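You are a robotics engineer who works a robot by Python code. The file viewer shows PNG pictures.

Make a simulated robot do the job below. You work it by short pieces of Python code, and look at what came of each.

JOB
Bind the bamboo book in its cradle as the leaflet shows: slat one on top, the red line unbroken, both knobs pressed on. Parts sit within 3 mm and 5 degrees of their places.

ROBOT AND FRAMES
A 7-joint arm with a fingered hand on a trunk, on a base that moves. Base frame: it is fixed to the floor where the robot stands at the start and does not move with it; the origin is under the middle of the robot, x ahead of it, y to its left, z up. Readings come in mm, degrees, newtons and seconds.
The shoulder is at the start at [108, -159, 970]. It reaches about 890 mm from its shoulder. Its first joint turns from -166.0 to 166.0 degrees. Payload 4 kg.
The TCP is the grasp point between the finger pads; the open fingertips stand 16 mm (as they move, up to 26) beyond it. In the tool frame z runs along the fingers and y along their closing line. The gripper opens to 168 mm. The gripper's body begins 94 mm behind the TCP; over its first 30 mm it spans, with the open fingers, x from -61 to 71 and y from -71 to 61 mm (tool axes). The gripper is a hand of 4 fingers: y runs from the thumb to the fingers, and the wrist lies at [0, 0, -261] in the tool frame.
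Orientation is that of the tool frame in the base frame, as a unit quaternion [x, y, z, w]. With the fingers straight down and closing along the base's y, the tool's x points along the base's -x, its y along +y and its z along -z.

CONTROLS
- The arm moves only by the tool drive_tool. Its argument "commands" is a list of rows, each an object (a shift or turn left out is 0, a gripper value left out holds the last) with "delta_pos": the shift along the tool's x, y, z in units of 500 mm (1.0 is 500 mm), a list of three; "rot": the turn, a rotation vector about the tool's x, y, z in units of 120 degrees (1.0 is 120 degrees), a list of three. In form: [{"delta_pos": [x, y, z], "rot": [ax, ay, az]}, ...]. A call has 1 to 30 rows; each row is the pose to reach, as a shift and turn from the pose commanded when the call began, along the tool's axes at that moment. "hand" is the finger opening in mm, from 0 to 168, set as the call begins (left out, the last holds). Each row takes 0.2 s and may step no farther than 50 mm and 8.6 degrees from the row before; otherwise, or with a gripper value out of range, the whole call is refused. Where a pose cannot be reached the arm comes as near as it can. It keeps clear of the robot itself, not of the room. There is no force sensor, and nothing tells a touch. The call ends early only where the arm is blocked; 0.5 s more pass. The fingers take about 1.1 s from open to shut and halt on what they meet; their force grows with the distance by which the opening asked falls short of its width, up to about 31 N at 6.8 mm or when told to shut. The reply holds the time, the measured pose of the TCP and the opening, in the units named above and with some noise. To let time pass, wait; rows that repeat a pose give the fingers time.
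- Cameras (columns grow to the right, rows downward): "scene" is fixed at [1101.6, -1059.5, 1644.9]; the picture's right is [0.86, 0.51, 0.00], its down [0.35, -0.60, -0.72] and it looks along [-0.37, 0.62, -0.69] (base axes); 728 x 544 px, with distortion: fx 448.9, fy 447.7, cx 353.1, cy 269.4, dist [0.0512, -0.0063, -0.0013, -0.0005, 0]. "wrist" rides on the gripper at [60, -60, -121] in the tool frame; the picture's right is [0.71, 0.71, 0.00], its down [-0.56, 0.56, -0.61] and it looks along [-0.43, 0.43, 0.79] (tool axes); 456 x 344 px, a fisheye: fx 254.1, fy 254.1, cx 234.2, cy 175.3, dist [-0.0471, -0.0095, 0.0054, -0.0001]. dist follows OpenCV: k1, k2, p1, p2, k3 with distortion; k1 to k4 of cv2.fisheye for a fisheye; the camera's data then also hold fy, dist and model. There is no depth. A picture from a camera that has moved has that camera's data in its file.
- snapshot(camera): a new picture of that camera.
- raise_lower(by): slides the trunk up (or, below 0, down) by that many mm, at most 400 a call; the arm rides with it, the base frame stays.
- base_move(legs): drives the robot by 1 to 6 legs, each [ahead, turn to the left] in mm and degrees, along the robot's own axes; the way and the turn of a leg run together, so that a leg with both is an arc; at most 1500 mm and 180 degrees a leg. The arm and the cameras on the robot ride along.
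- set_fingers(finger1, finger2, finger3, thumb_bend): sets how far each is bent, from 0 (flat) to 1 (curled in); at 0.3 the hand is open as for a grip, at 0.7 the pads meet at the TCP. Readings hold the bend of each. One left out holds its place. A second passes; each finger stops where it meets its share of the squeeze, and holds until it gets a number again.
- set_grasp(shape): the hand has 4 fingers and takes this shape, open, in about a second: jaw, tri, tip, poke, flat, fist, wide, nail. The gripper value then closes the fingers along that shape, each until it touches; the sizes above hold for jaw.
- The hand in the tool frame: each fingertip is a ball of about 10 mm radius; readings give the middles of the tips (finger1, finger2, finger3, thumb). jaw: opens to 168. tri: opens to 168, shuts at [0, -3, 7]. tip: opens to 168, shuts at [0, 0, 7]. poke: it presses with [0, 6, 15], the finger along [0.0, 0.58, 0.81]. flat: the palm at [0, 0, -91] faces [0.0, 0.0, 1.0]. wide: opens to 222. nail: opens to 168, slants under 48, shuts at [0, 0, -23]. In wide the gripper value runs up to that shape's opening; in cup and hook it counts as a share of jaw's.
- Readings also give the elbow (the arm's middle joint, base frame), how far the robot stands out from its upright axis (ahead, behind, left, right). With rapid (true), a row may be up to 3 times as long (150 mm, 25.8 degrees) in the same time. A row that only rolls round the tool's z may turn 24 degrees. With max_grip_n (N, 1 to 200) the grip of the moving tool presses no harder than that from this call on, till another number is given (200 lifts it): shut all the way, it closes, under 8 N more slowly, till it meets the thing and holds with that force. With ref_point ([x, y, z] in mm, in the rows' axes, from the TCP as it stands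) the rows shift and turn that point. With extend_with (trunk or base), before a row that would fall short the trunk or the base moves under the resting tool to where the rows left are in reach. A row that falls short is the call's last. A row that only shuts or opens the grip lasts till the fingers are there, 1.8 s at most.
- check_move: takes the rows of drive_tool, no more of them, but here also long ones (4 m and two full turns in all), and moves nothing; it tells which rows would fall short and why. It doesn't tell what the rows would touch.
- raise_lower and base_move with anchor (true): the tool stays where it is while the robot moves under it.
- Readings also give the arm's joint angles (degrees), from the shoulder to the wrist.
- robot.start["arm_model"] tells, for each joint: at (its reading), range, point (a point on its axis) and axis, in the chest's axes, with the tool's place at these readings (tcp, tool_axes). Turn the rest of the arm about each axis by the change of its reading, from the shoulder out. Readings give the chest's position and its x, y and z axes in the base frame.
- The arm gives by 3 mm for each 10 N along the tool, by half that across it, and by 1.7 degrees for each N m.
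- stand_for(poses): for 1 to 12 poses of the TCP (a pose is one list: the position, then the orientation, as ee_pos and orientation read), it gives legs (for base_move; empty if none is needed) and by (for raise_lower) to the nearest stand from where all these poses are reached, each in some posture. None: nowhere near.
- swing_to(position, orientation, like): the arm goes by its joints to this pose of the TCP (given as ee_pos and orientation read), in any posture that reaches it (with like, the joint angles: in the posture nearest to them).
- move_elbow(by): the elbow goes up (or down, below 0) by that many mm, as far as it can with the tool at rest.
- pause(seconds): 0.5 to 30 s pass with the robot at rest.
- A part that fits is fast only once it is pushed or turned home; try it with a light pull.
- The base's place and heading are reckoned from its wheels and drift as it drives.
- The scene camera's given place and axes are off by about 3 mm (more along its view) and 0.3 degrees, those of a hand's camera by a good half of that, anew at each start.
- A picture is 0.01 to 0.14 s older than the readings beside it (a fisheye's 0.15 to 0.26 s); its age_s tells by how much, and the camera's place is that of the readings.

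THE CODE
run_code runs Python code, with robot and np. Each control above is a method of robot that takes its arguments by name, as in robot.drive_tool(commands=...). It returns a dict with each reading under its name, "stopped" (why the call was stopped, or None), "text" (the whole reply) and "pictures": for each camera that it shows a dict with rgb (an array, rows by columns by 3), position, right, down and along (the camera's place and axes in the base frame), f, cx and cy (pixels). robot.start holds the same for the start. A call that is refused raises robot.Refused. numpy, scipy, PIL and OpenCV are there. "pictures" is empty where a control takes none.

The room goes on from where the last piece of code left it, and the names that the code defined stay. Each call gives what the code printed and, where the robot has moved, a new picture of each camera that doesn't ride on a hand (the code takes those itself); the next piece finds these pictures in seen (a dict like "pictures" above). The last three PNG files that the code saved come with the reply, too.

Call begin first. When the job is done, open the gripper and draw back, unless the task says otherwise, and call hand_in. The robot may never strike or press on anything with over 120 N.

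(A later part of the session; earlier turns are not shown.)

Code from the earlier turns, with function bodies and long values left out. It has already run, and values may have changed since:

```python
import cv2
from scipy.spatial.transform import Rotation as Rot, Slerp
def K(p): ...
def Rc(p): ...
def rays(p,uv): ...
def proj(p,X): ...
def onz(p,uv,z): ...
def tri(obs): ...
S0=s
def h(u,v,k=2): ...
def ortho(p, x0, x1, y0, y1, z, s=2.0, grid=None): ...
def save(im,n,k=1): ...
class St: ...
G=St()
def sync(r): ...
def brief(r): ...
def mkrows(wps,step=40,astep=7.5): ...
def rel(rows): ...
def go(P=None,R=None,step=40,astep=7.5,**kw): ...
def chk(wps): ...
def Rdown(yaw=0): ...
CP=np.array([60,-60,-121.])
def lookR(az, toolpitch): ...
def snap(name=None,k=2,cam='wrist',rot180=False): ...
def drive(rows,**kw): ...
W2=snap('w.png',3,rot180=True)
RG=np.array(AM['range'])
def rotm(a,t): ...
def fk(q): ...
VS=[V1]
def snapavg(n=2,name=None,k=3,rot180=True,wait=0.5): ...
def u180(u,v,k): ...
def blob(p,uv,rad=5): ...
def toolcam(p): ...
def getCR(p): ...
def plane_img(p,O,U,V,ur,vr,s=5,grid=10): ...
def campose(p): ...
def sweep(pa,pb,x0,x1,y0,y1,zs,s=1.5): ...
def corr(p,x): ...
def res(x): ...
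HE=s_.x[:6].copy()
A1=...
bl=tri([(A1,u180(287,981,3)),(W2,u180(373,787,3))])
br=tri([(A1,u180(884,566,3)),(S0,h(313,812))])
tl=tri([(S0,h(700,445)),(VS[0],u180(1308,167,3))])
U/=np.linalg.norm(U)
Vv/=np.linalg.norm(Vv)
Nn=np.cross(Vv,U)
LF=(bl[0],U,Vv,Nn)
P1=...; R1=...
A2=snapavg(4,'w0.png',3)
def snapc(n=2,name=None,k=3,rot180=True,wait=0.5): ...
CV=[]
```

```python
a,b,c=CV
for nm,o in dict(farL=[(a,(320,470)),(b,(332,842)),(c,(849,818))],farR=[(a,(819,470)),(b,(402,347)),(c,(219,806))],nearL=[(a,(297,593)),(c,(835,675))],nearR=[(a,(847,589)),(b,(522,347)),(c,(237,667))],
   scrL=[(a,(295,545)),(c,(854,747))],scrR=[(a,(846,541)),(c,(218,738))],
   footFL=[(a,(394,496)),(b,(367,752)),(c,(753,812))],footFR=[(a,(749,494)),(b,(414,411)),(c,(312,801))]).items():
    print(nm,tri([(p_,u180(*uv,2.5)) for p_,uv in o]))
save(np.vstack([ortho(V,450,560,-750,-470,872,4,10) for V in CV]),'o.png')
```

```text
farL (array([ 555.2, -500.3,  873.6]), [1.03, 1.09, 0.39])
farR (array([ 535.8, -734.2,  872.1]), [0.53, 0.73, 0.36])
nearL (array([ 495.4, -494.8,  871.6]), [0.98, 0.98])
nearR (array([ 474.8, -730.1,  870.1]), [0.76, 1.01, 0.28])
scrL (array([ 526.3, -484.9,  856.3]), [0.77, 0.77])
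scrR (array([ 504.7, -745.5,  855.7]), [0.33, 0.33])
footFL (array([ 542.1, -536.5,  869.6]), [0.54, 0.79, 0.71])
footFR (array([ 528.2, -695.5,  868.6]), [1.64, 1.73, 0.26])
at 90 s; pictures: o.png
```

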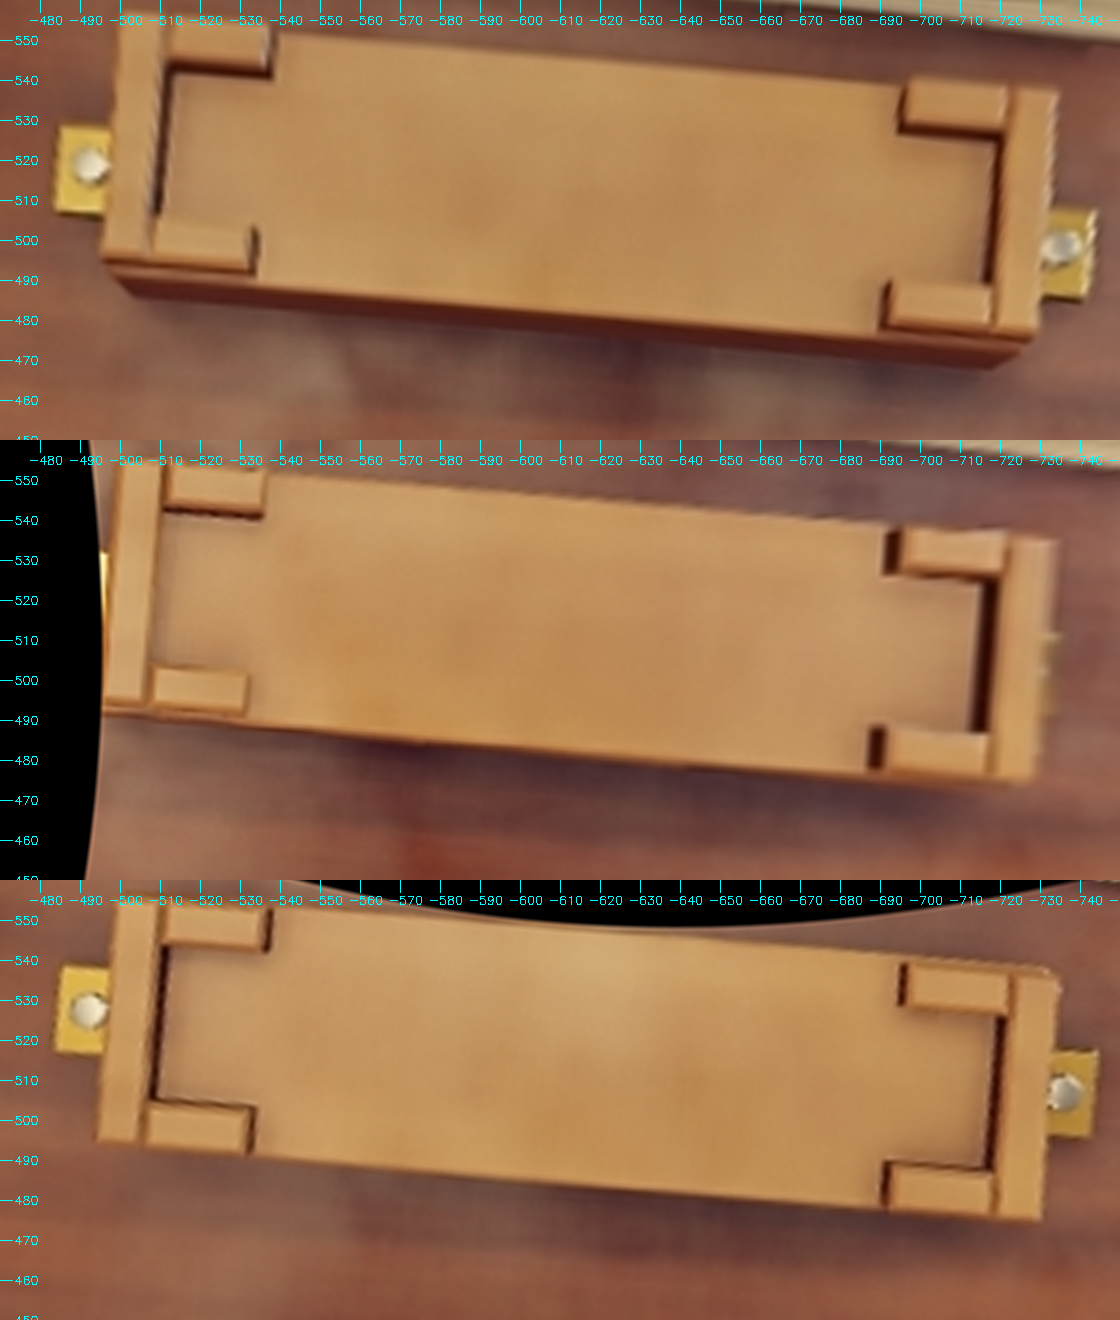

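```python
def axes(az): a=np.radians(az); return np.array([np.cos(a),np.sin(a),0]),np.array([np.sin(a),-np.cos(a),0])
L_,W_=axes(85.15)
rows=[]
for V in CV:
    rows.append(np.hstack([plane_img(V,[515.3,-615,873],-L_,-W_,ur,(-35,35),6,5) for ur in [(-125,-70),(70,125)]]))
A=np.vstack(rows); rows=[]
for V in CV:
    rows.append(np.hstack([plane_img(V,[515.3,-615,868],-L_,-W_,ur,(-35,35),6,5) for ur in [(-125,-70),(70,125)]]))
save(np.hstack([A,np.vstack(rows)]),'o.png')
```

```text
at 90 s; pictures: o.png
```

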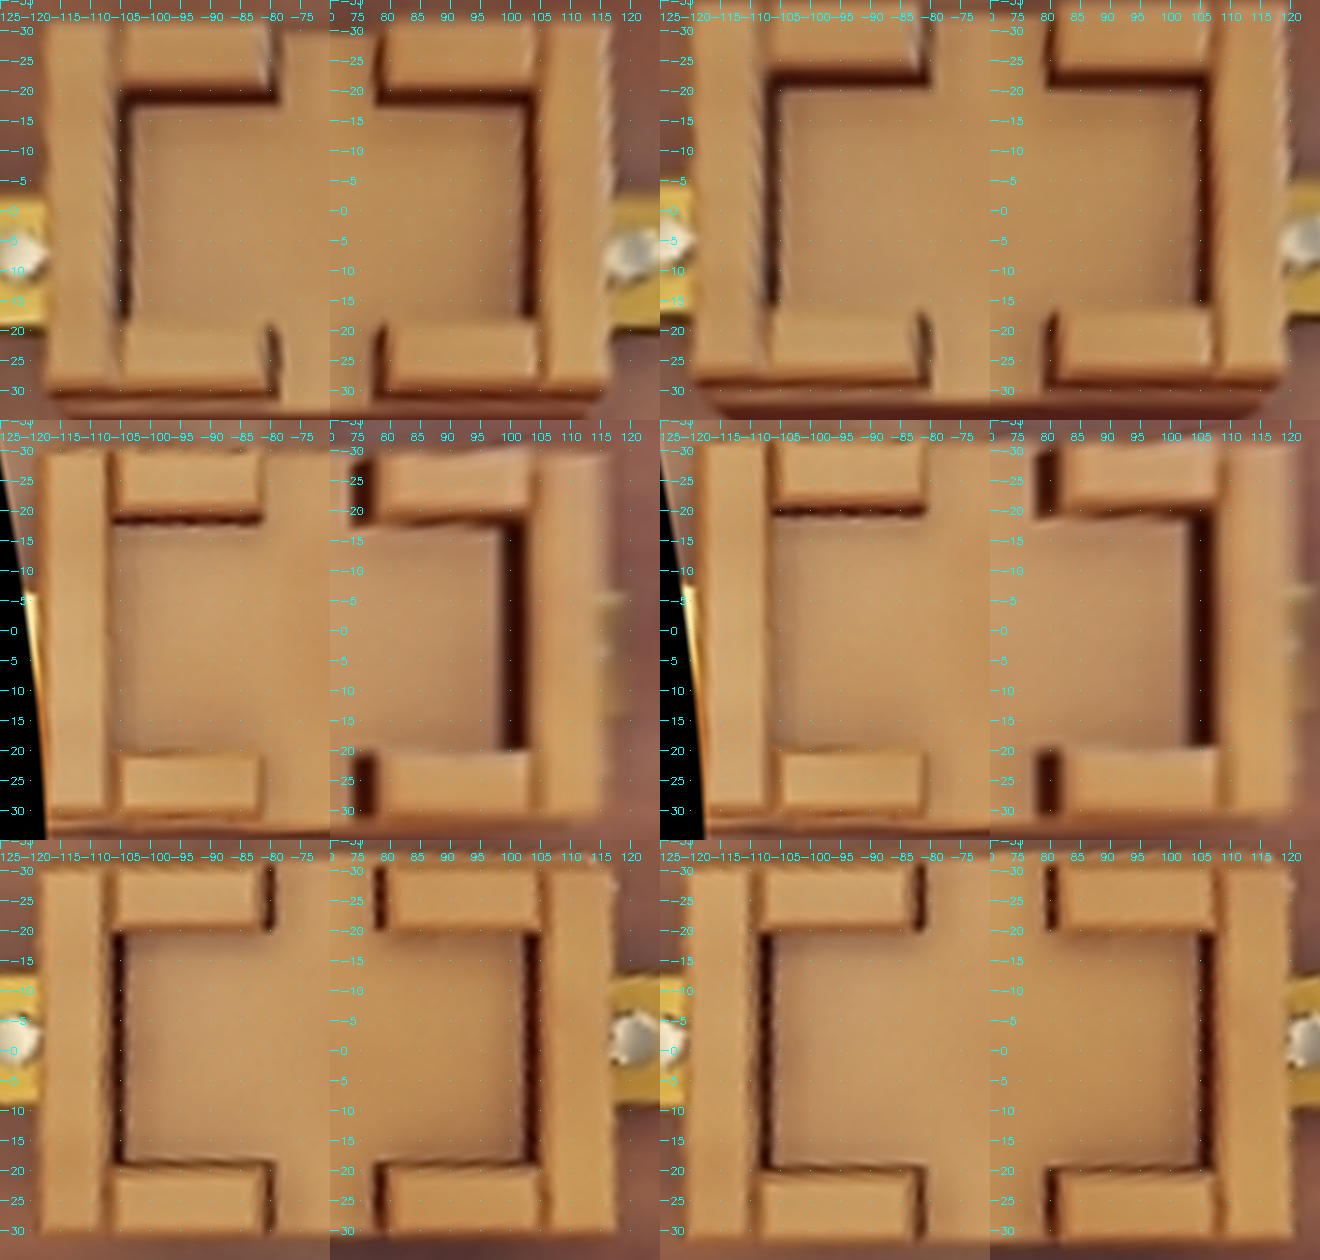

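```python
CRAD=np.array([515.15,-614.4,867.5]); CAZ=85.15
r=drive(mkrows([([450,-580,1070],Rdown(-200)),([480,-330,1080],Rdown(-120)),([520,-60,1030],Rdown(-48))]))
print(brief(G.r))
BV=[]
for i,(P,yaw) in enumerate([([520,-41,985],-48),([540,-30,990],-138)]):
    r=go(P,Rdown(yaw)); 
    if not G.ok: break
    V=snapc(2,f'w{i}.png',2.5); BV.append(V); print(brief(G.r))
```

```text
STOPPED None [('out of reach, approached as far as the arm can', 'row 19 (row 19: joint 2, 5 at its end (1 is at the shoulder); short by 8.0 mm and 2.0 degrees)')]
t=97.2 pos=[495.9, -229.5, 1065.7] q=[0.725, 0.689, 0.0, -0.002] w=222.0 stop=None J=[-60.9, 135.1, 38.5, 51.6, -84.9, 90.2, 13.4]
STOPPED None [('out of reach, approached as far as the arm can', 'row 1 (row 1: joint 2, 5 at its end (1 is at the shoulder); short by 31.0 mm and 7.0 degrees)')]
at 98 s; pictures: scene
```

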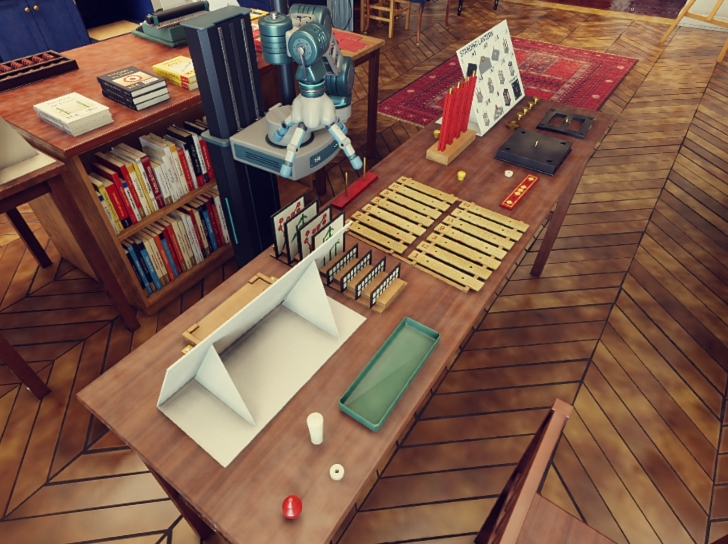

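```python
G.r=robot.pause(seconds=0.5); sync(G.r); print(G.r['text'])
def chest():
    r=G.r; A=np.array(r['chest axes']).T; return np.array(r['chest position']),A
def fkw(q):
    c,A=chest(); P,Rm,pts,axs=fk(q); return c+A@P,A@Rm,pts@A.T+c
def ikv(P,yaw,j1):
    # hand vertical, J5=0
    c,A=chest(); hd=np.degrees(np.arctan2(A[1,0],A[0,0])); w=A.T@(np.array(P,float)-c)+[0,0,260.8]
    sh=np.array([60+166*np.cos(np.radians(j1)),-166*np.sin(np.radians(j1)),0]); d=w-sh
    psi=np.degrees(np.arctan2(d[1],d[0])); j2=(-psi-j1+180)%360-180
    rr=np.hypot(d[0],d[1]); D=np.hypot(rr,d[2]); l1=np.hypot(36,262.3); l2=np.hypot(36,286.5); a1=np.degrees(np.arctan2(36,262.3)); a2=np.degrees(np.arctan2(36,286.5))
    cb=(D*D-l1*l1-l2*l2)/(2*l1*l2)
    if abs(cb)>1: return None
    b=np.degrees(np.arccos(cb)); j4=b+a1+a2
    th=np.degrees(np.arctan2(rr,d[2])); j3=th-np.degrees(np.arctan2(l2*np.sin(np.radians(b)),l1+l2*cb))-a1
    j6=180-j3-j4; j7=(psi+hd-90-yaw+180)%360-180
    q=np.array([j1,j2,j3,j4,0,j6,j7])
    if np.any(q<RG[:,0]+1) or np.any(q>RG[:,1]-1): return None
    return q
for j1 in (50,70,90,-50,-70,-90):
    for P in ([520,-41,1040],[503,-41,870]):
        q=ikv(P,-48,j1)
        if q is not None: print(q,q[2]+q[3],fkw(q)[0],(Rot.from_matrix(fkw(q)[1])*Rdown(-48).inv()).magnitude()*57.3)
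def jpath(q0,q1,n=8):
    for t in np.linspace(0,1,n+1):
        P,Rm,pts=fkw(q0+(q1-q0)*t); print(round(t,2),P,(Rm[:,2]*100).round(),'elbow',pts[3])
```

```text
t: 98.3
ee_pos: [496.5, -225.8, 1065.4]
orientation: [0.719, 0.695, 0.0, -0.005]
width: 222.0
shape: wide
bend: [0.07, 0.07, 0.07, 0.05]
fingertips: [[122.2, 0.5, -11.2], [0.0, 122.4, -11.4], [-122.0, 0.6, -10.6], [0.3, -121.4, -12.0]]
joint angles: [-60.4, 134.4, 38.0, 52.7, -84.8, 90.3, 12.6]
elbow: [367.0, -40.1, 1292.4]
trunk travel left (down, up): [-592.0, -2.0]
robot x, y, heading: [173.4, 2.6, -0.3]
stands out: [459.0, 255.0, 267.0, 360.0]
chest position: [171.9, -0.4, 1107.8]
chest axes: [[1.0, -0.0029, 0.0], [0.0029, 1.0, 0.0], [0.0, 0.0, 1.0]]
[ 50.  -75.8 -25.7 134.6   0.   71.  -16.4] 108.95720815730346 [ 519.9  -41.  1040. ] 0.01465138481925608
[ 70.  -96.7 -12.3 123.7   0.   68.6 -15.5] 111.38327471529227 [ 519.9  -41.  1040. ] 0.014733919216733879
[ 70.  -98.5   7.9 142.6   0.   29.4 -13.7] 150.56635060620545 [502.8 -41.  870. ] 0.015112467399003293
[  90.  -113.7   -0.3  111.4    0.    68.9  -18.5] 111.09065438690199 [ 519.8  -41.  1040. ] 0.014548457803679082
[  90.  -115.    16.7  129.5    0.    33.8  -17.2] 146.16324807618022 [502.8 -41.  870. ] 0.014894781842336734
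[-50.   92.6 -15.1 126.2   0.   68.9 -84.7] 111.10930981916732 [ 520.   -40.7 1040. ] 0.008923545615688092
[-50.   95.4   6.3 144.9   0.   28.8 -87.6] 151.2024184120745 [502.9 -40.7 870. ] 0.009118703370727206
[-70.  110.2  -2.8 114.2   0.   68.7 -82.4] 111.34542352631033 [ 519.9  -40.7 1040. ] 0.009157976462364475
[-70.  112.4  15.3 131.7   0.   33.  -84.5] 146.95693856497502 [502.9 -40.7 870. ] 0.00937037763147668
[-90.  125.5   8.  101.6   0.   70.5 -77.7] 109.51829356654929 [ 519.9  -40.7 1040. ] 0.0095857479431273
[-90.  127.2  23.1 119.    0.   37.9 -79.3] 142.1391299802559 [502.9 -40.7 870. ] 0.009822698375565032
at 98 s; pictures: scene
```

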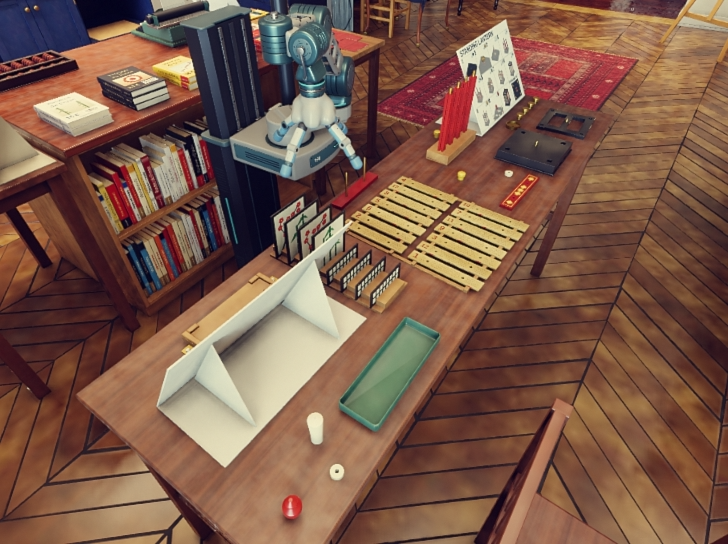

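```python
q0=np.array(G.r['joint angles']); q1=ikv([540,-60,1080],-48,85); print(q1); jpath(q0,q1,10)
```

```text
[  85.  -105.    -2.3  105.5    0.    76.8  -22.2]
0.0 [ 495.4 -226.2 1064.9] [  -1.    1. -100.] elbow [ 366.2  -38.9 1292.4]
0.1 [ 588.  -209.5 1072.8] [   0.    3. -100.] elbow [ 423.2  -41.1 1305.3]
0.2 [ 662.8 -192.7 1079.3] [   1.    6. -100.] elbow [ 466.2  -47.8 1317.2]
0.3 [ 717.  -176.3 1084.4] [   1.    7. -100.] elbow [ 493.2  -58.6 1328. ]
0.4 [ 749.1 -160.3 1087.9] [   1.    8. -100.] elbow [ 503.2  -72.5 1337.8]
0.5 [ 758.8 -144.5 1089.9] [   0.    8. -100.] elbow [ 496.   -88.6 1346.5]
0.6 [ 747.  -128.9 1090.5] [  -1.    8. -100.] elbow [ 472.8 -105.6 1353.9]
0.7 [ 715.6 -112.9 1089.6] [  -1.    7. -100.] elbow [ 435.4 -122.2 1360.2]
0.8 [ 667.9  -96.4 1087.4] [  -1.    5. -100.] elbow [ 386.6 -137.1 1365.2]
0.9 [ 607.8  -78.8 1084.1] [  -1.    3. -100.] elbow [ 330.1 -149.1 1368.9]
1.0 [ 539.8  -60.  1080. ] [  -0.   -0. -100.] elbow [ 269.8 -157.2 1371.4]
at 98 s; pictures: none, as the robot has not moved
```

```python
def swing(P,yaw,j1):
    q=ikv(P,yaw,j1); assert q is not None,'no ik'
    r=robot.swing_to(position=[float(v) for v in P],orientation=Rdown(yaw).as_quat().tolist(),like=q.tolist()); G.r=r
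    if r['stopped']: print('STOPPED',r['text']); sync(r); G.ok=False
    else: G.P=np.array(P,float); G.R=Rdown(yaw); G.ok=True
    print('swing',q,'->',brief(r)); return r
r=swing([700,-140,1080],-70,10); print(r['text'])
r=swing([540,-60,1060],-48,85)
```

```text
swing [ 10.    9.7   0.2 102.8   0.   77.  -39.9] -> t=102.9 pos=[699.0, -140.5, 1084.7] q=[0.576, 0.818, 0.001, -0.001] w=222.0 stop=None J=[10.2, 10.1, -0.2, 102.3, -1.2, 78.0, -39.0]
t: 102.9
ee_pos: [699.0, -140.5, 1084.7]
orientation: [0.576, 0.818, 0.001, -0.001]
width: 222.0
shape: wide
bend: [0.07, 0.07, 0.07, 0.05]
fingertips: [[122.2, 0.5, -11.2], [0.0, 122.4, -11.4], [-122.0, 0.6, -10.6], [0.3, -121.4, -12.0]]
joint angles: [10.2, 10.1, -0.2, 102.3, -1.2, 78.0, -39.0]
elbow: [431.1, -43.4, 1367.9]
trunk travel left (down, up): [-592.0, -2.0]
robot x, y, heading: [173.4, 2.6, -0.3]
stands out: [657.0, 255.0, 267.0, 269.0]
chest position: [172.0, -0.5, 1107.5]
chest axes: [[1.0, -0.0028, -0.0001], [0.0028, 1.0, 0.0], [0.0001, 0.0, 1.0]]
swing [  85.  -105.    -1.7  108.8    0.    72.9  -22.2] -> t=106.4 pos=[539.1, -60.2, 1063.7] q=[0.406, 0.914, 0.001, 0.001] w=222.0 stop=None J=[62.1, -83.3, -16.5, 122.9, 0.4, 73.5, -21.4]
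at 106 s; pictures: scene
```

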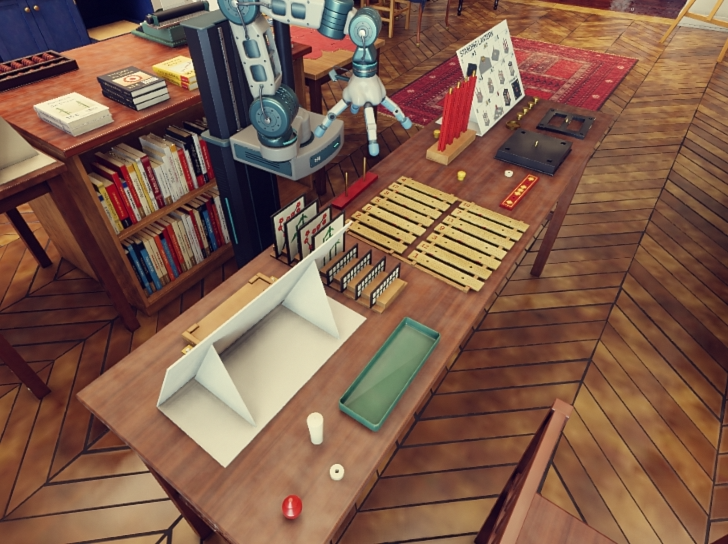

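```python
BV=[]
for i,(P,yaw) in enumerate([([520,-41,975],-48),([540,-40,985],-128)]):
    r=go(P,Rdown(yaw)); 
    if not G.ok: break
    V=snapc(2,f'w{i}.png',2.5); BV.append(V); print(brief(G.r), V['tcp'][0])
```

```text
t=108.7 pos=[520.8, -40.6, 977.1] q=[0.405, 0.914, 0.0, 0.001] w=222.0 stop=None J=[60.3, -87.2, -13.3, 138.2, 0.1, 55.0, -15.3] [519.1 -41.3 974.3]
t=111.8 pos=[539.3, -39.9, 987.2] q=[0.899, 0.439, 0.001, 0.001] w=222.0 stop=None J=[55.4, -80.4, -13.7, 136.2, 0.2, 57.4, 62.7] [540.2 -39.7 985.8]
at 112 s; pictures: scene, w0.png, w1.png
```

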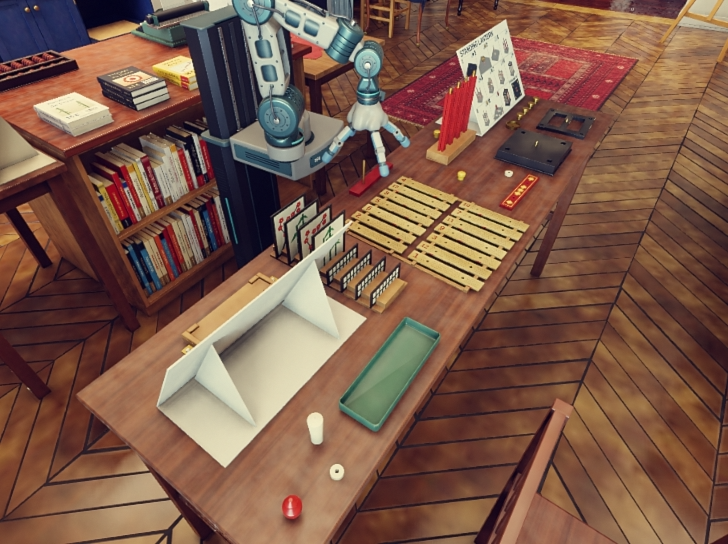

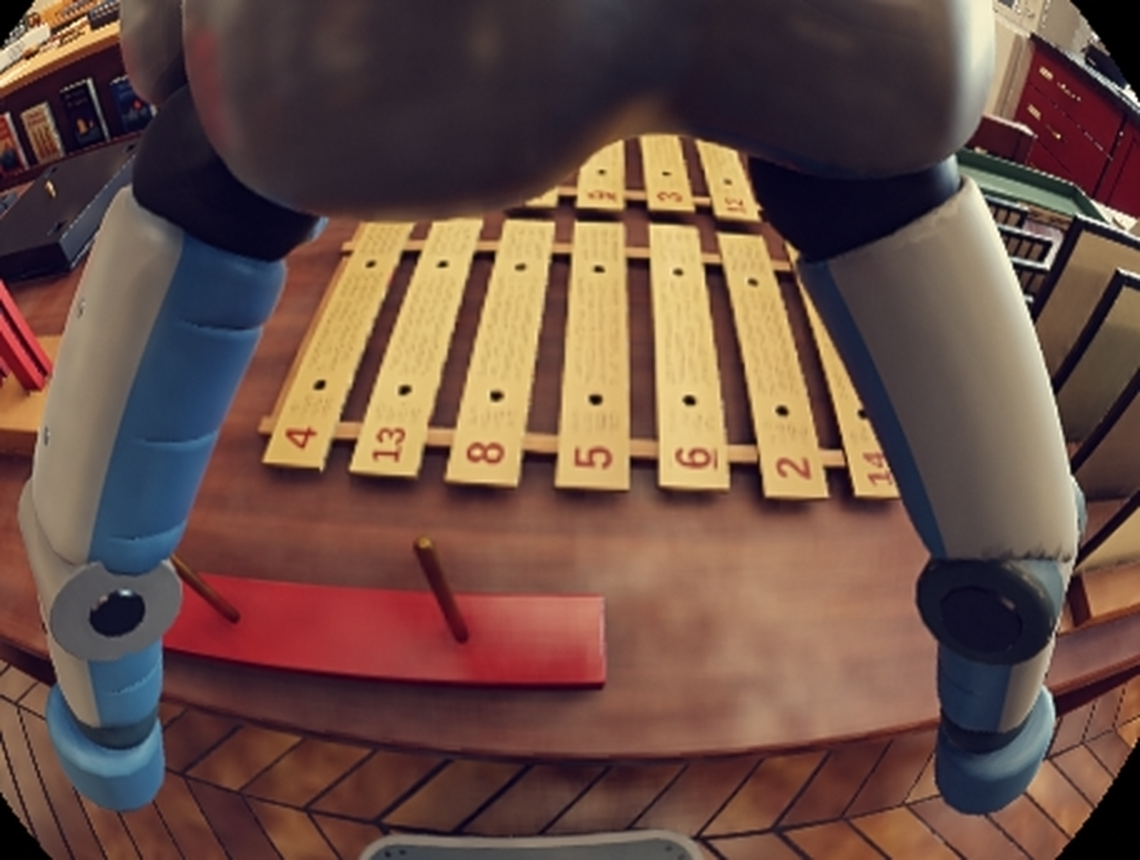

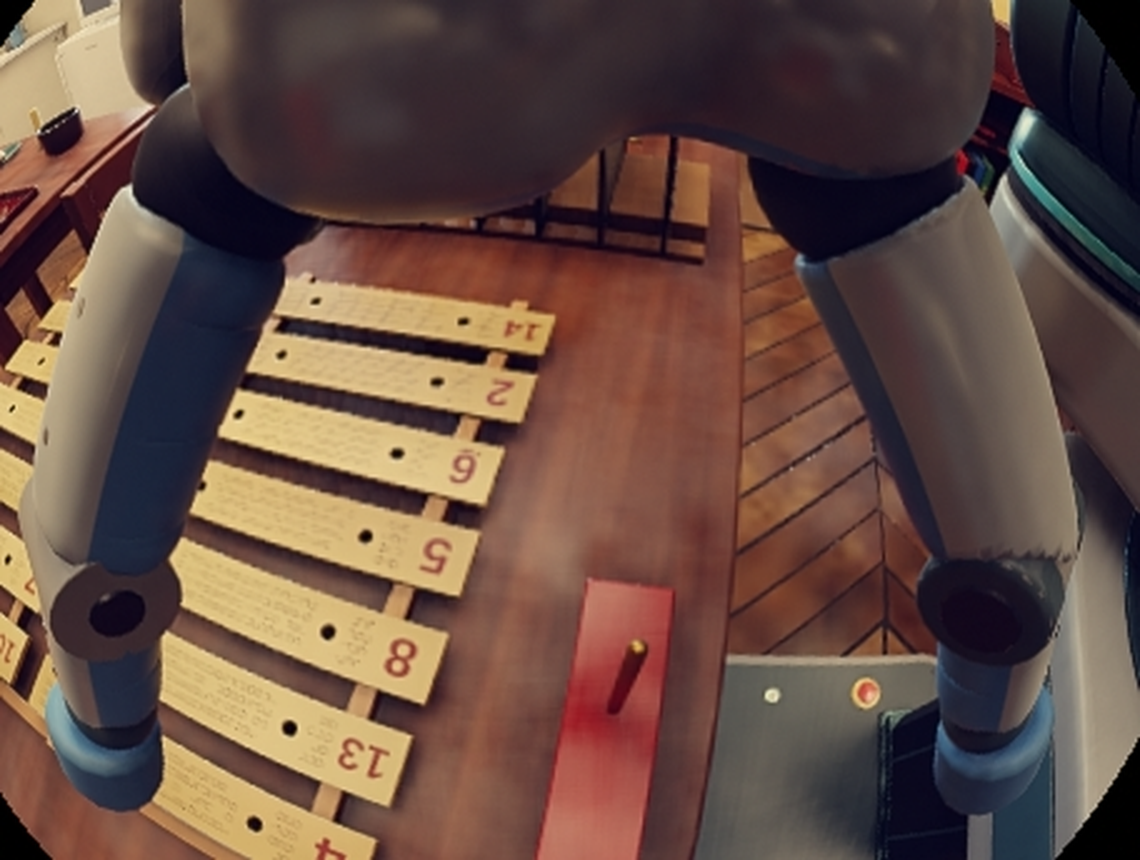

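```python
import os
print(sorted(os.listdir('.')))
print(G.r['text'])
a,b=BV
print('tip',tri([(a,u180(424,543,2.5)),(b,u180(639,648,2.5))]),'foot',tri([(a,u180(462,638,2.5)),(b,u180(614,710,2.5))]))
print('corners',tri([(a,u180(603,597,2.5)),(b,u180(587,578,2.5))]),tri([(a,u180(605,683,2.5)),(b,u180(674,589,2.5))]))
save(np.hstack([S0['rgb'][90:260,220:440],seen['scene']['rgb'][90:260,220:440]]),'c.png',3.5)
```

```text
['.link', '.mark', '.new', '.shown', 'a.png', 'b.png', 'c.png', 'c2.png', 'l.png', 'now.json', 'o.png', 'pics', 'printed.txt', 's.png', 'w.png', 'w0.png', 'w1.png', 'w2.png']
t: 111.8
ee_pos: [539.3, -39.9, 987.2]
orientation: [0.899, 0.439, 0.001, 0.001]
width: 222.0
shape: wide
bend: [0.07, 0.07, 0.07, 0.05]
fingertips: [[122.2, 0.5, -11.2], [0.0, 122.4, -11.4], [-122.0, 0.6, -10.6], [0.3, -121.4, -12.0]]
joint angles: [55.4, -80.4, -13.7, 136.2, 0.2, 57.4, 62.7]
elbow: [303.7, -149.3, 1370.3]
trunk travel left (down, up): [-592.0, -2.0]
robot x, y, heading: [173.4, 2.6, -0.3]
stands out: [479.0, 255.0, 267.0, 267.0]
chest position: [171.9, -0.5, 1107.6]
chest axes: [[1.0, -0.0028, 0.0], [0.0028, 1.0, 0.0], [0.0, 0.0, 1.0]]
tip (array([512.2,  -6.9, 943. ]), [0.81, 0.81]) foot (array([511.9,  -6.3, 859.8]), [0.59, 0.59])
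corners (array([528. , -62.7, 858.6]), [1.17, 1.17]) (array([491.1, -60.2, 861.1]), [0.99, 0.99])
at 112 s; pictures: c.png
```

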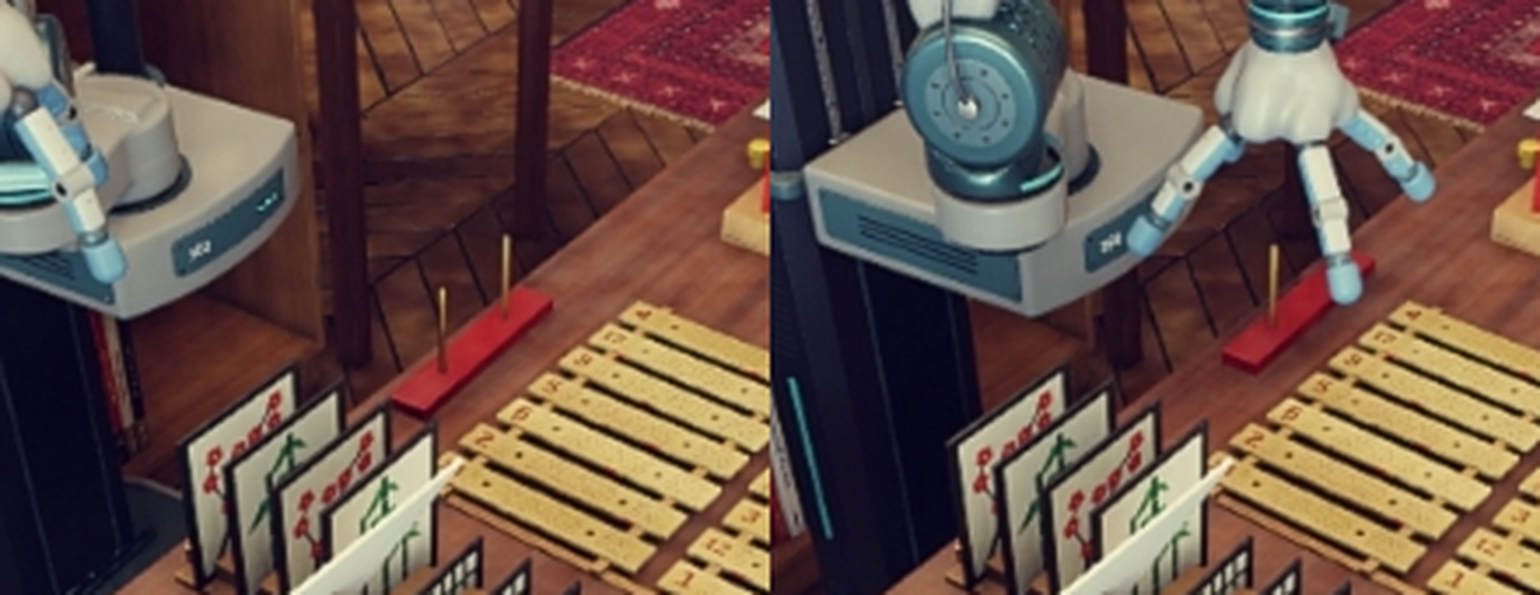

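```python
fs=sorted(os.listdir('pics'),key=lambda f:os.path.getmtime('pics/'+f)); print(len(fs),fs[-25:])
d=np.abs(cv2.GaussianBlur(S0['rgb'],(0,0),1).astype(int)-cv2.GaussianBlur(seen['scene']['rgb'],(0,0),1).astype(int)).max(2)
save(np.clip(d*4,0,255).astype(np.uint8),'d.png',1.5)
```

```text
140 ['164_wrist.json', '127_scene.png', '138_scene.png', '004_scene.json', '015_wrist.png', '124_wrist.json', '147_wrist.json', '012_scene.png', '155_scene.png', '004_scene.png', '109_wrist.json', '018_wrist.png', '080_wrist.png', '137_wrist.json', '082_wrist.json', '062_wrist.png', '072_wrist.json', '119_wrist.png', '062_wrist.json', '001_scene.json', '167_wrist.json', '134_wrist.json', '093_wrist.png', '019_scene.png', '012_scene.json']
at 112 s; pictures: d.png
```

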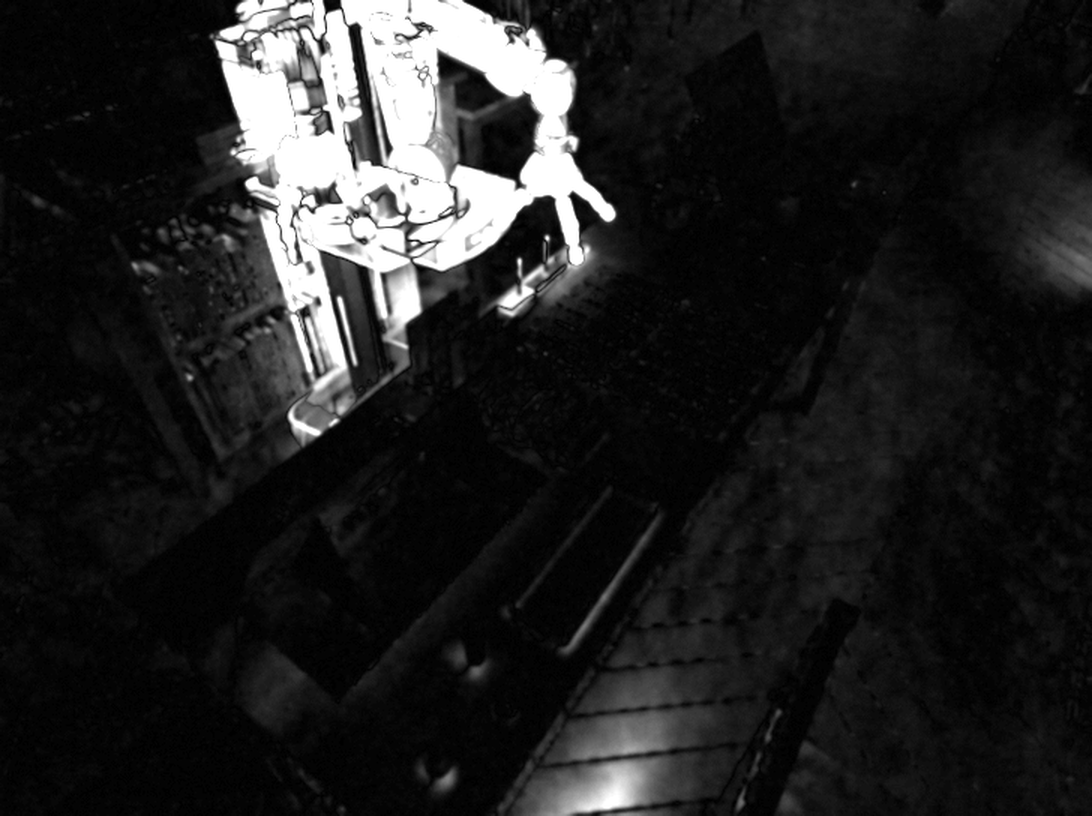

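```python
BV=[]
for i,(P,yaw) in enumerate([([560,70,990],-110),([530,43,985],-48)]):
    r=go(P,Rdown(yaw)); 
    if not G.ok: break
    V=snapc(2,f'w{i}.png',2.5); BV.append(V); print(brief(G.r), V['tcp'][0])
```

```text
t=113.4 pos=[559.3, 72.2, 992.8] q=[0.819, 0.574, 0.001, 0.001] w=222.0 stop=None J=[40.5, -82.7, -6.4, 128.2, 0.1, 58.1, 61.9] [559.9  70.9 990.1]
t=116.0 pos=[531.3, 44.0, 986.7] q=[0.406, 0.914, 0.002, -0.001] w=222.0 stop=None J=[44.5, -86.1, -12.1, 134.9, -0.4, 57.1, -0.3] [529.7  43.3 985.8]
at 116 s; pictures: scene, w0.png, w1.png
```

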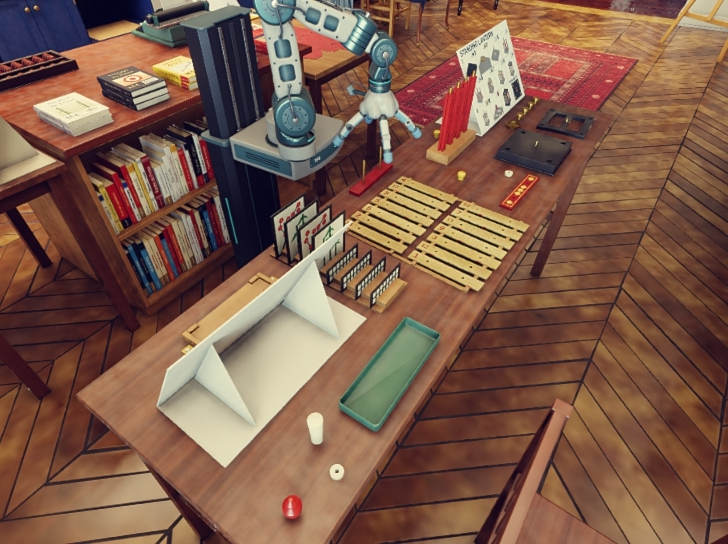

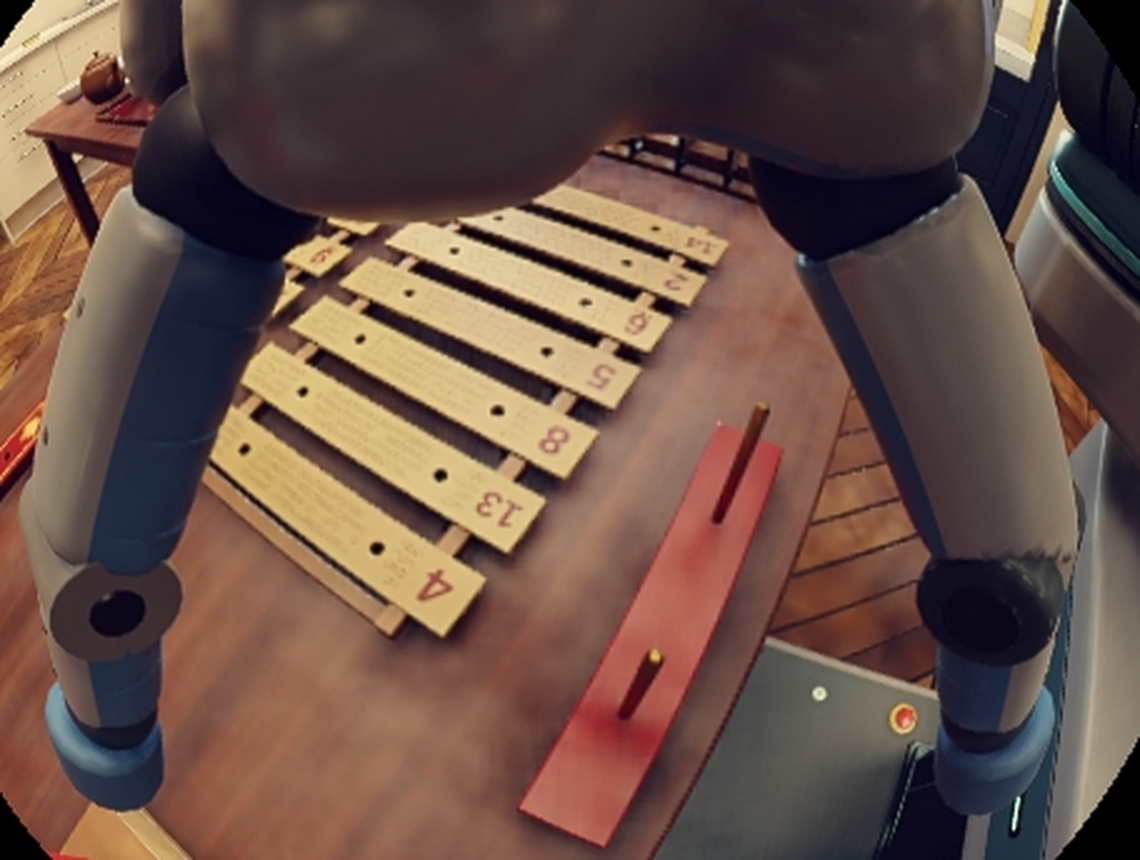

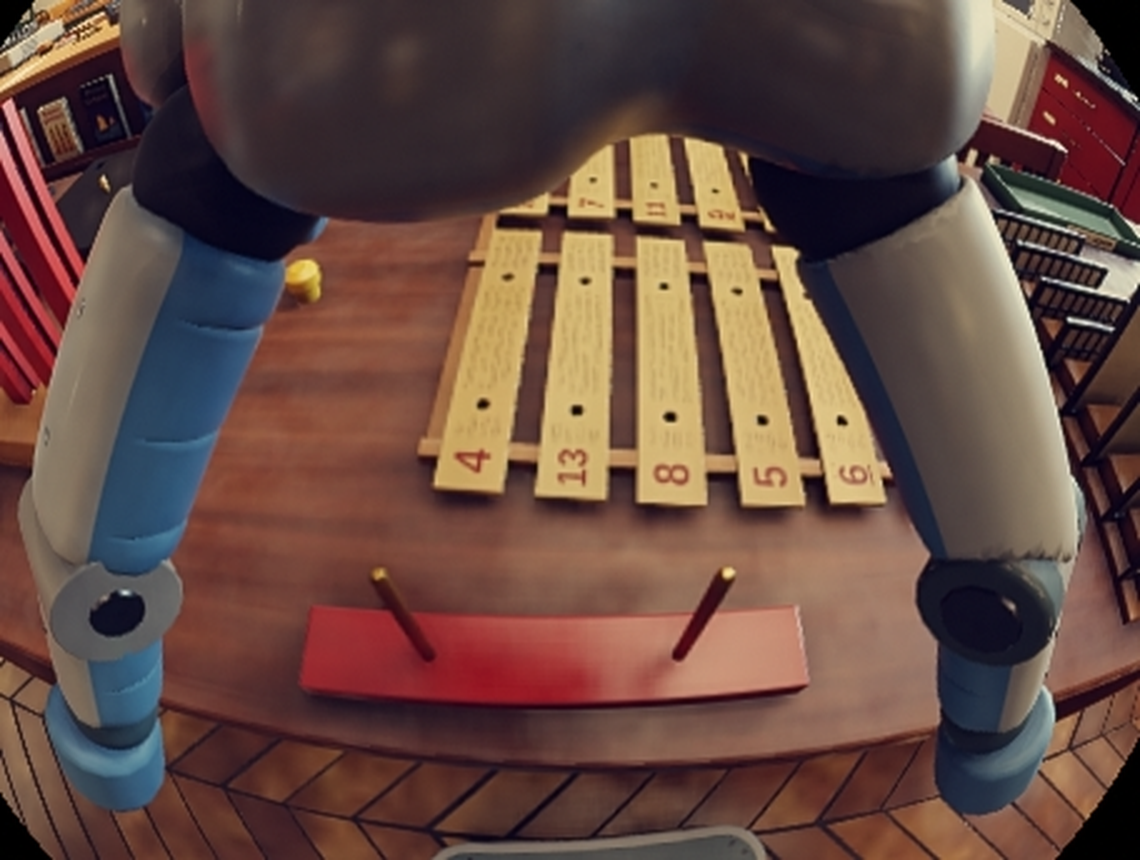

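```python
a,b=BV
for nm,o in dict(tipA=[(a,(655,655)),(b,(378,573))],tipB=[(a,(763,408)),(b,(729,572))],footA=[(a,(624,716)),(b,(430,657))],footB=[(a,(718,519)),(b,(679,657))],
   FL=[(a,(519,808)),(b,(312,606))],FR=[(a,(720,424)),(b,(798,605))],NL=[(a,(606,845)),(b,(300,684))],NR=[(a,(783,448)),(b,(808,682))]).items():
    print(nm,tri([(p_,u180(*uv,2.5)) for p_,uv in o]))
L_,W_=axes(86.3)
save(np.vstack([plane_img(V,[515.3,43,861],-L_,-W_,(-115,115),(-30,30),6,5) for V in BV]),'o.png')
```

```text
tipA (array([518.2,  93. , 945. ]), [0.95, 0.95])
tipB (array([513.5,  -6.8, 942.8]), [0.09, 0.09])
footA (array([517.8,  93.5, 859.5]), [0.6, 0.6])
footB (array([512.3,  -6.5, 861.7]), [0.76, 0.76])
FL (array([538.1, 145.7, 863.6]), [0.77, 0.77])
FR (array([528. , -61.8, 860.9]), [0.48, 0.48])
NL (array([502.1, 146.5, 866. ]), [1.12, 1.12])
NR (array([492.7, -59.1, 862.7]), [0.11, 0.11])
at 116 s; pictures: o.png
```

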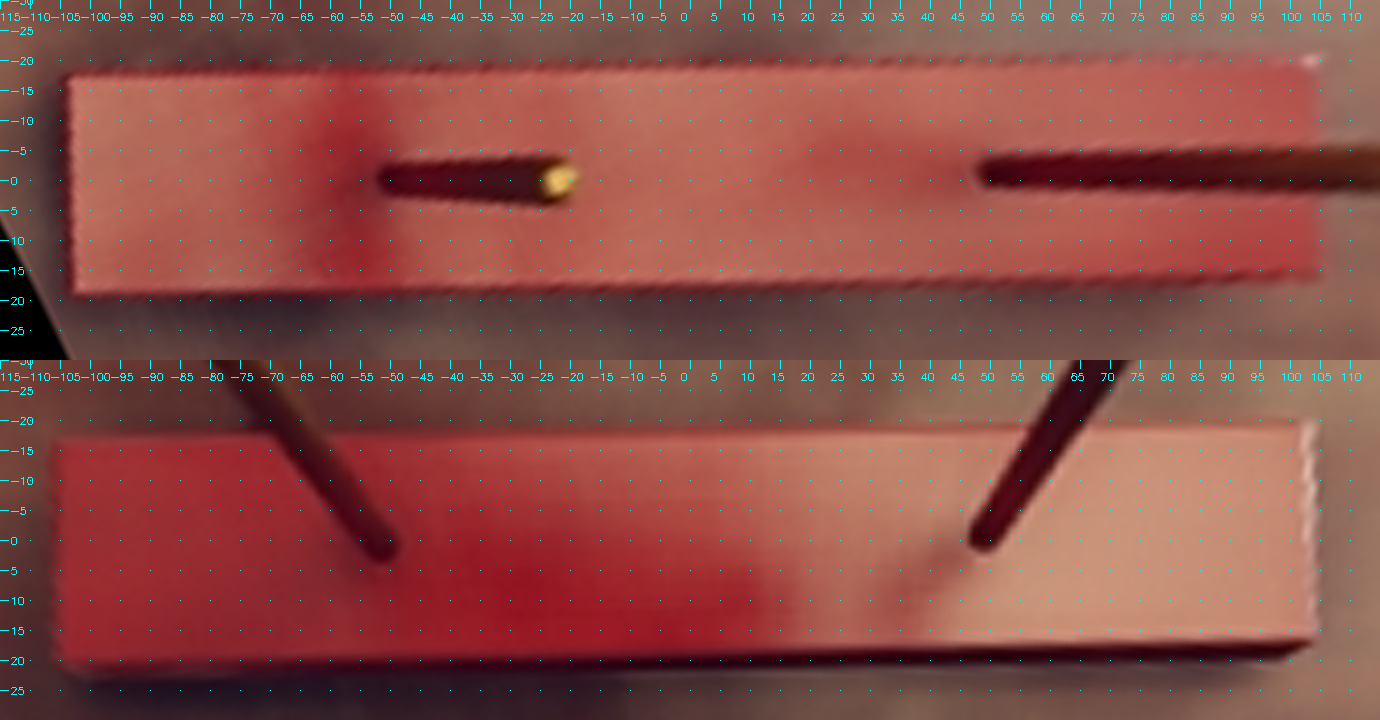

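```python
def meas():
    p=robot.snapshot(camera='wrist')['pictures']['wrist']; return campose(p)
def fine(P,R=None,tol=0.4,atol=0.2,n=3,verbose=False,**kw):
    P=np.array(P,float); R=G.R if R is None else R
    go(P,R,**kw)
    for i in range(n+1):
        if not G.ok: return None
        Pm,Rm=meas(); e=P-Pm; ea=np.degrees((R*Rm.inv()).as_rotvec())
        if verbose: print(' err',e.round(2).tolist(),ea.round(2).tolist())
        if (np.abs(e).max()<tol and np.abs(ea).max()<atol) or i==n: break
        G.P,G.R=Pm,Rm; go(P,R)
    return Pm,Rm
r=robot.set_grasp(shape='jaw'); G.r=r
Bc=np.array([515.4,43.2]); RB=Rdown(87.05-135)
go([*Bc,975],RB,hand=86)
fine([*Bc,885],RB,verbose=True,step=25); print(brief(G.r),G.r['fingertips'])
V=snapc(2,'w0.png',2.5)
```

```text
err [0.42, 0.1, -0.64] [-0.03, -0.17, 0.01]
 err [0.24, 0.74, 0.53] [0.18, 0.11, -0.01]
 err [0.04, -0.44, -2.0] [-0.04, -0.13, -0.01]
 err [-1.16, -1.0, 0.77] [-0.16, -0.04, 0.05]
t=121.1 pos=[515.2, 43.8, 885.0] q=[0.405, 0.914, 0.001, -0.001] w=85.6 stop=None J=[40.4, -84.3, -2.1, 147.7, -0.3, 34.3, 1.9] [[52.1, 0.0, 6.7], [0.0, 52.1, 6.2], [-51.7, 0.3, 5.4], [0.8, -53.7, 6.9]]
at 122 s; pictures: scene, w0.png
```

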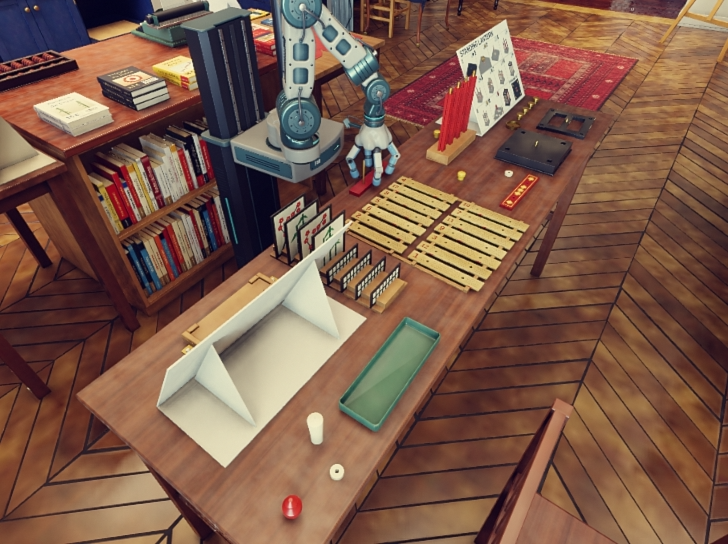

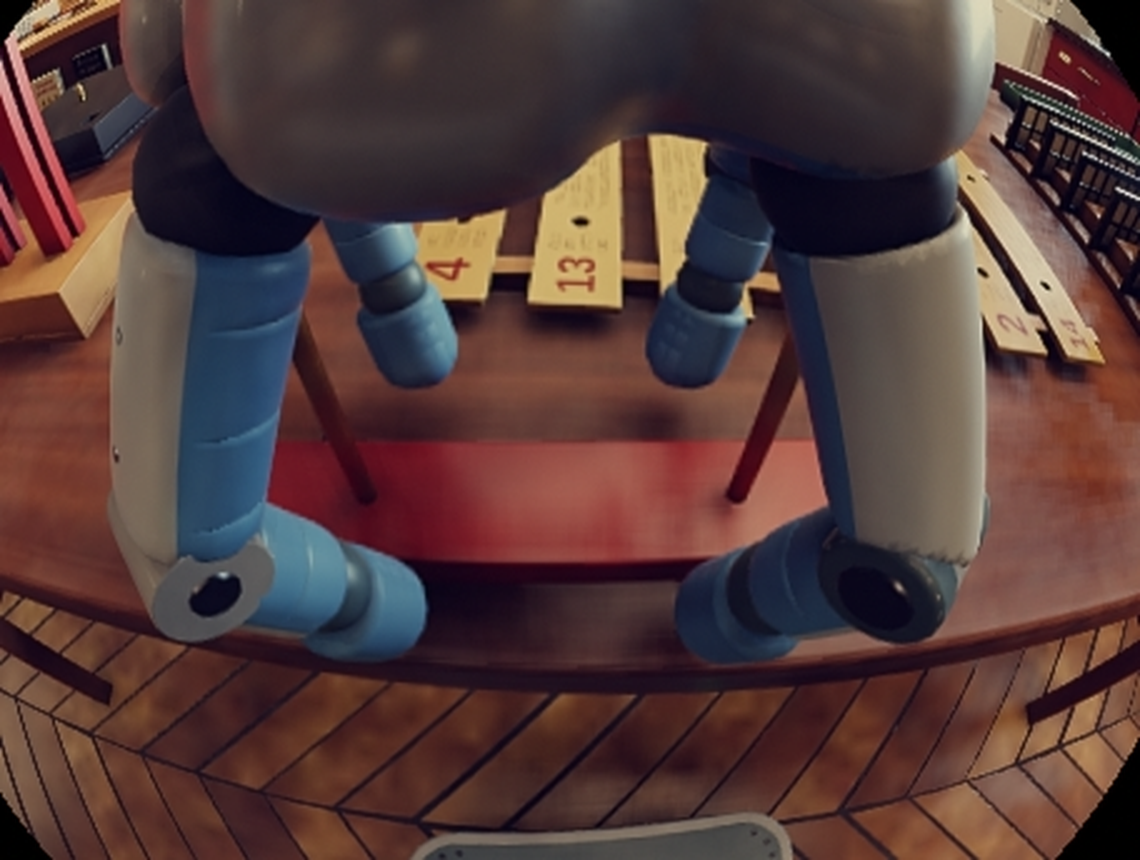

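```python
P0=G.P.copy(); out=[]
for d in [(0,0,0),(0,0,0),(0,0,1),(0,0,2),(0,0,0),(1,0,0),(0,0,0),(0,1,0),(0,0,0),(0,0,0)]:
    go(P0+d); V=snapc(1)
    b=blob(V,u180(581,221,2.5),4)
    # pin feet via template shift
    if not out: T0=V
    sh=[]
    for uv in [u180(367,495,2.5),u180(737,495,2.5),u180(578,275,2.5)]:
        u,v=int(uv[0]),int(uv[1]); A=T0['rgb'][v-8:v+9,u-8:u+9].astype(np.float32).mean(2); B=V['rgb'][v-12:v+13,u-12:u+13].astype(np.float32).mean(2)
        M=np.array([[1,0,4],[0,1,4]],np.float32); _,M=cv2.findTransformECC(A,B,M,cv2.MOTION_TRANSLATION,(3,50,1e-5),None,1); sh.append(M[:,2]-4)
    X=onz(T0,[u180(367,495,2.5),u180(737,495,2.5),u180(578,275,2.5)],861)
    pr=proj(V,X)-proj(T0,X)
    out.append(1); print(d,'cam',(V['tcp'][0]-P0-d).round(2).tolist(),'ee',(V['ee'][0]-P0-d).round(1).tolist(),'seen',np.array(sh).round(2).ravel().tolist(),'pred',pr.round(2).ravel().tolist())
```

```text
(0, 0, 0) cam [1.06, 1.0, -0.77] ee [-0.2, 0.6, 0.1] seen [0.0, 0.0, 0.0, 0.0, 0.0, 0.0] pred [0.0, 0.0, 0.0, 0.0, 0.0, 0.0]
(0, 0, 0) cam [1.06, 1.0, -0.77] ee [-0.3, 0.6, 0.1] seen [-0.009999999776482582, 0.019999999552965164, -0.009999999776482582, 0.019999999552965164, -0.0, 0.029999999329447746] pred [0.01, -0.0, 0.01, 0.0, 0.01, 0.0]
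(0, 0, 1) cam [1.06, 1.0, -1.77] ee [-0.3, 0.6, -0.9] seen [-0.3100000023841858, 0.27000001072883606, -0.0, 0.029999999329447746, -0.0, 0.019999999552965164] pred [0.01, -0.0, 0.01, 0.0, 0.01, 0.0]
(0, 0, 2) cam [-0.66, 1.53, -0.55] ee [0.7, 1.0, -0.3] seen [-0.5400000214576721, -0.7900000214576721, 0.2800000011920929, -0.6399999856948853, -0.009999999776482582, -0.7799999713897705] pred [-1.76, 0.52, 0.53, 0.54, -0.39, -0.58]
(0, 0, 0) cam [0.64, 0.48, -0.68] ee [1.2, 0.7, 0.9] seen [0.0, 0.0, -0.07999999821186066, 0.10000000149011612, -0.09000000357627869, 0.15000000596046448] pred [0.66, 0.43, 0.9, 0.43, 0.71, 0.21]
(1, 0, 0) cam [0.13, 0.38, -0.43] ee [0.6, 2.1, -0.5] seen [-0.7699999809265137, -0.7900000214576721, -1.2300000190734863, -0.8399999737739563, -0.7099999785423279, -0.3700000047683716] pred [0.73, -0.27, 0.95, -0.38, 0.64, -0.18]
(0, 0, 0) cam [0.82, 0.35, 0.04] ee [1.1, 1.0, -0.4] seen [-0.009999999776482582, 0.14000000059604645, -0.18000000715255737, 0.12999999523162842, -0.15000000596046448, 0.27000001072883606] pred [0.6, -0.23, 1.27, -0.39, 0.75, -0.43]
(0, 1, 0) cam [0.16, 0.63, 0.27] ee [0.1, 1.0, -0.2] seen [-1.9299999475479126, 0.3100000023841858, -0.9399999976158142, 0.17000000178813934, -1.0099999904632568, -0.20000000298023224] pred [-1.33, 0.28, -0.2, 0.52, -0.41, -0.16]
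(0, 0, 0) cam [-0.09, 0.58, 0.26] ee [0.4, 0.8, 0.8] seen [-0.6499999761581421, -0.36000001430511475, -0.029999999329447746, -0.4099999964237213, -0.11999999731779099, -0.44999998807907104] pred [0.13, 0.75, 1.36, 0.64, 0.68, 0.09]
(0, 0, 0) cam [-0.09, 0.58, 0.27] ee [0.4, 0.8, 0.8] seen [-0.5899999737739563, -0.5, -0.029999999329447746, -0.4099999964237213, -0.14000000059604645, -0.4300000071525574] pred [0.13, 0.75, 1.36, 0.63, 0.68, 0.08]
at 131 s; pictures: scene
```

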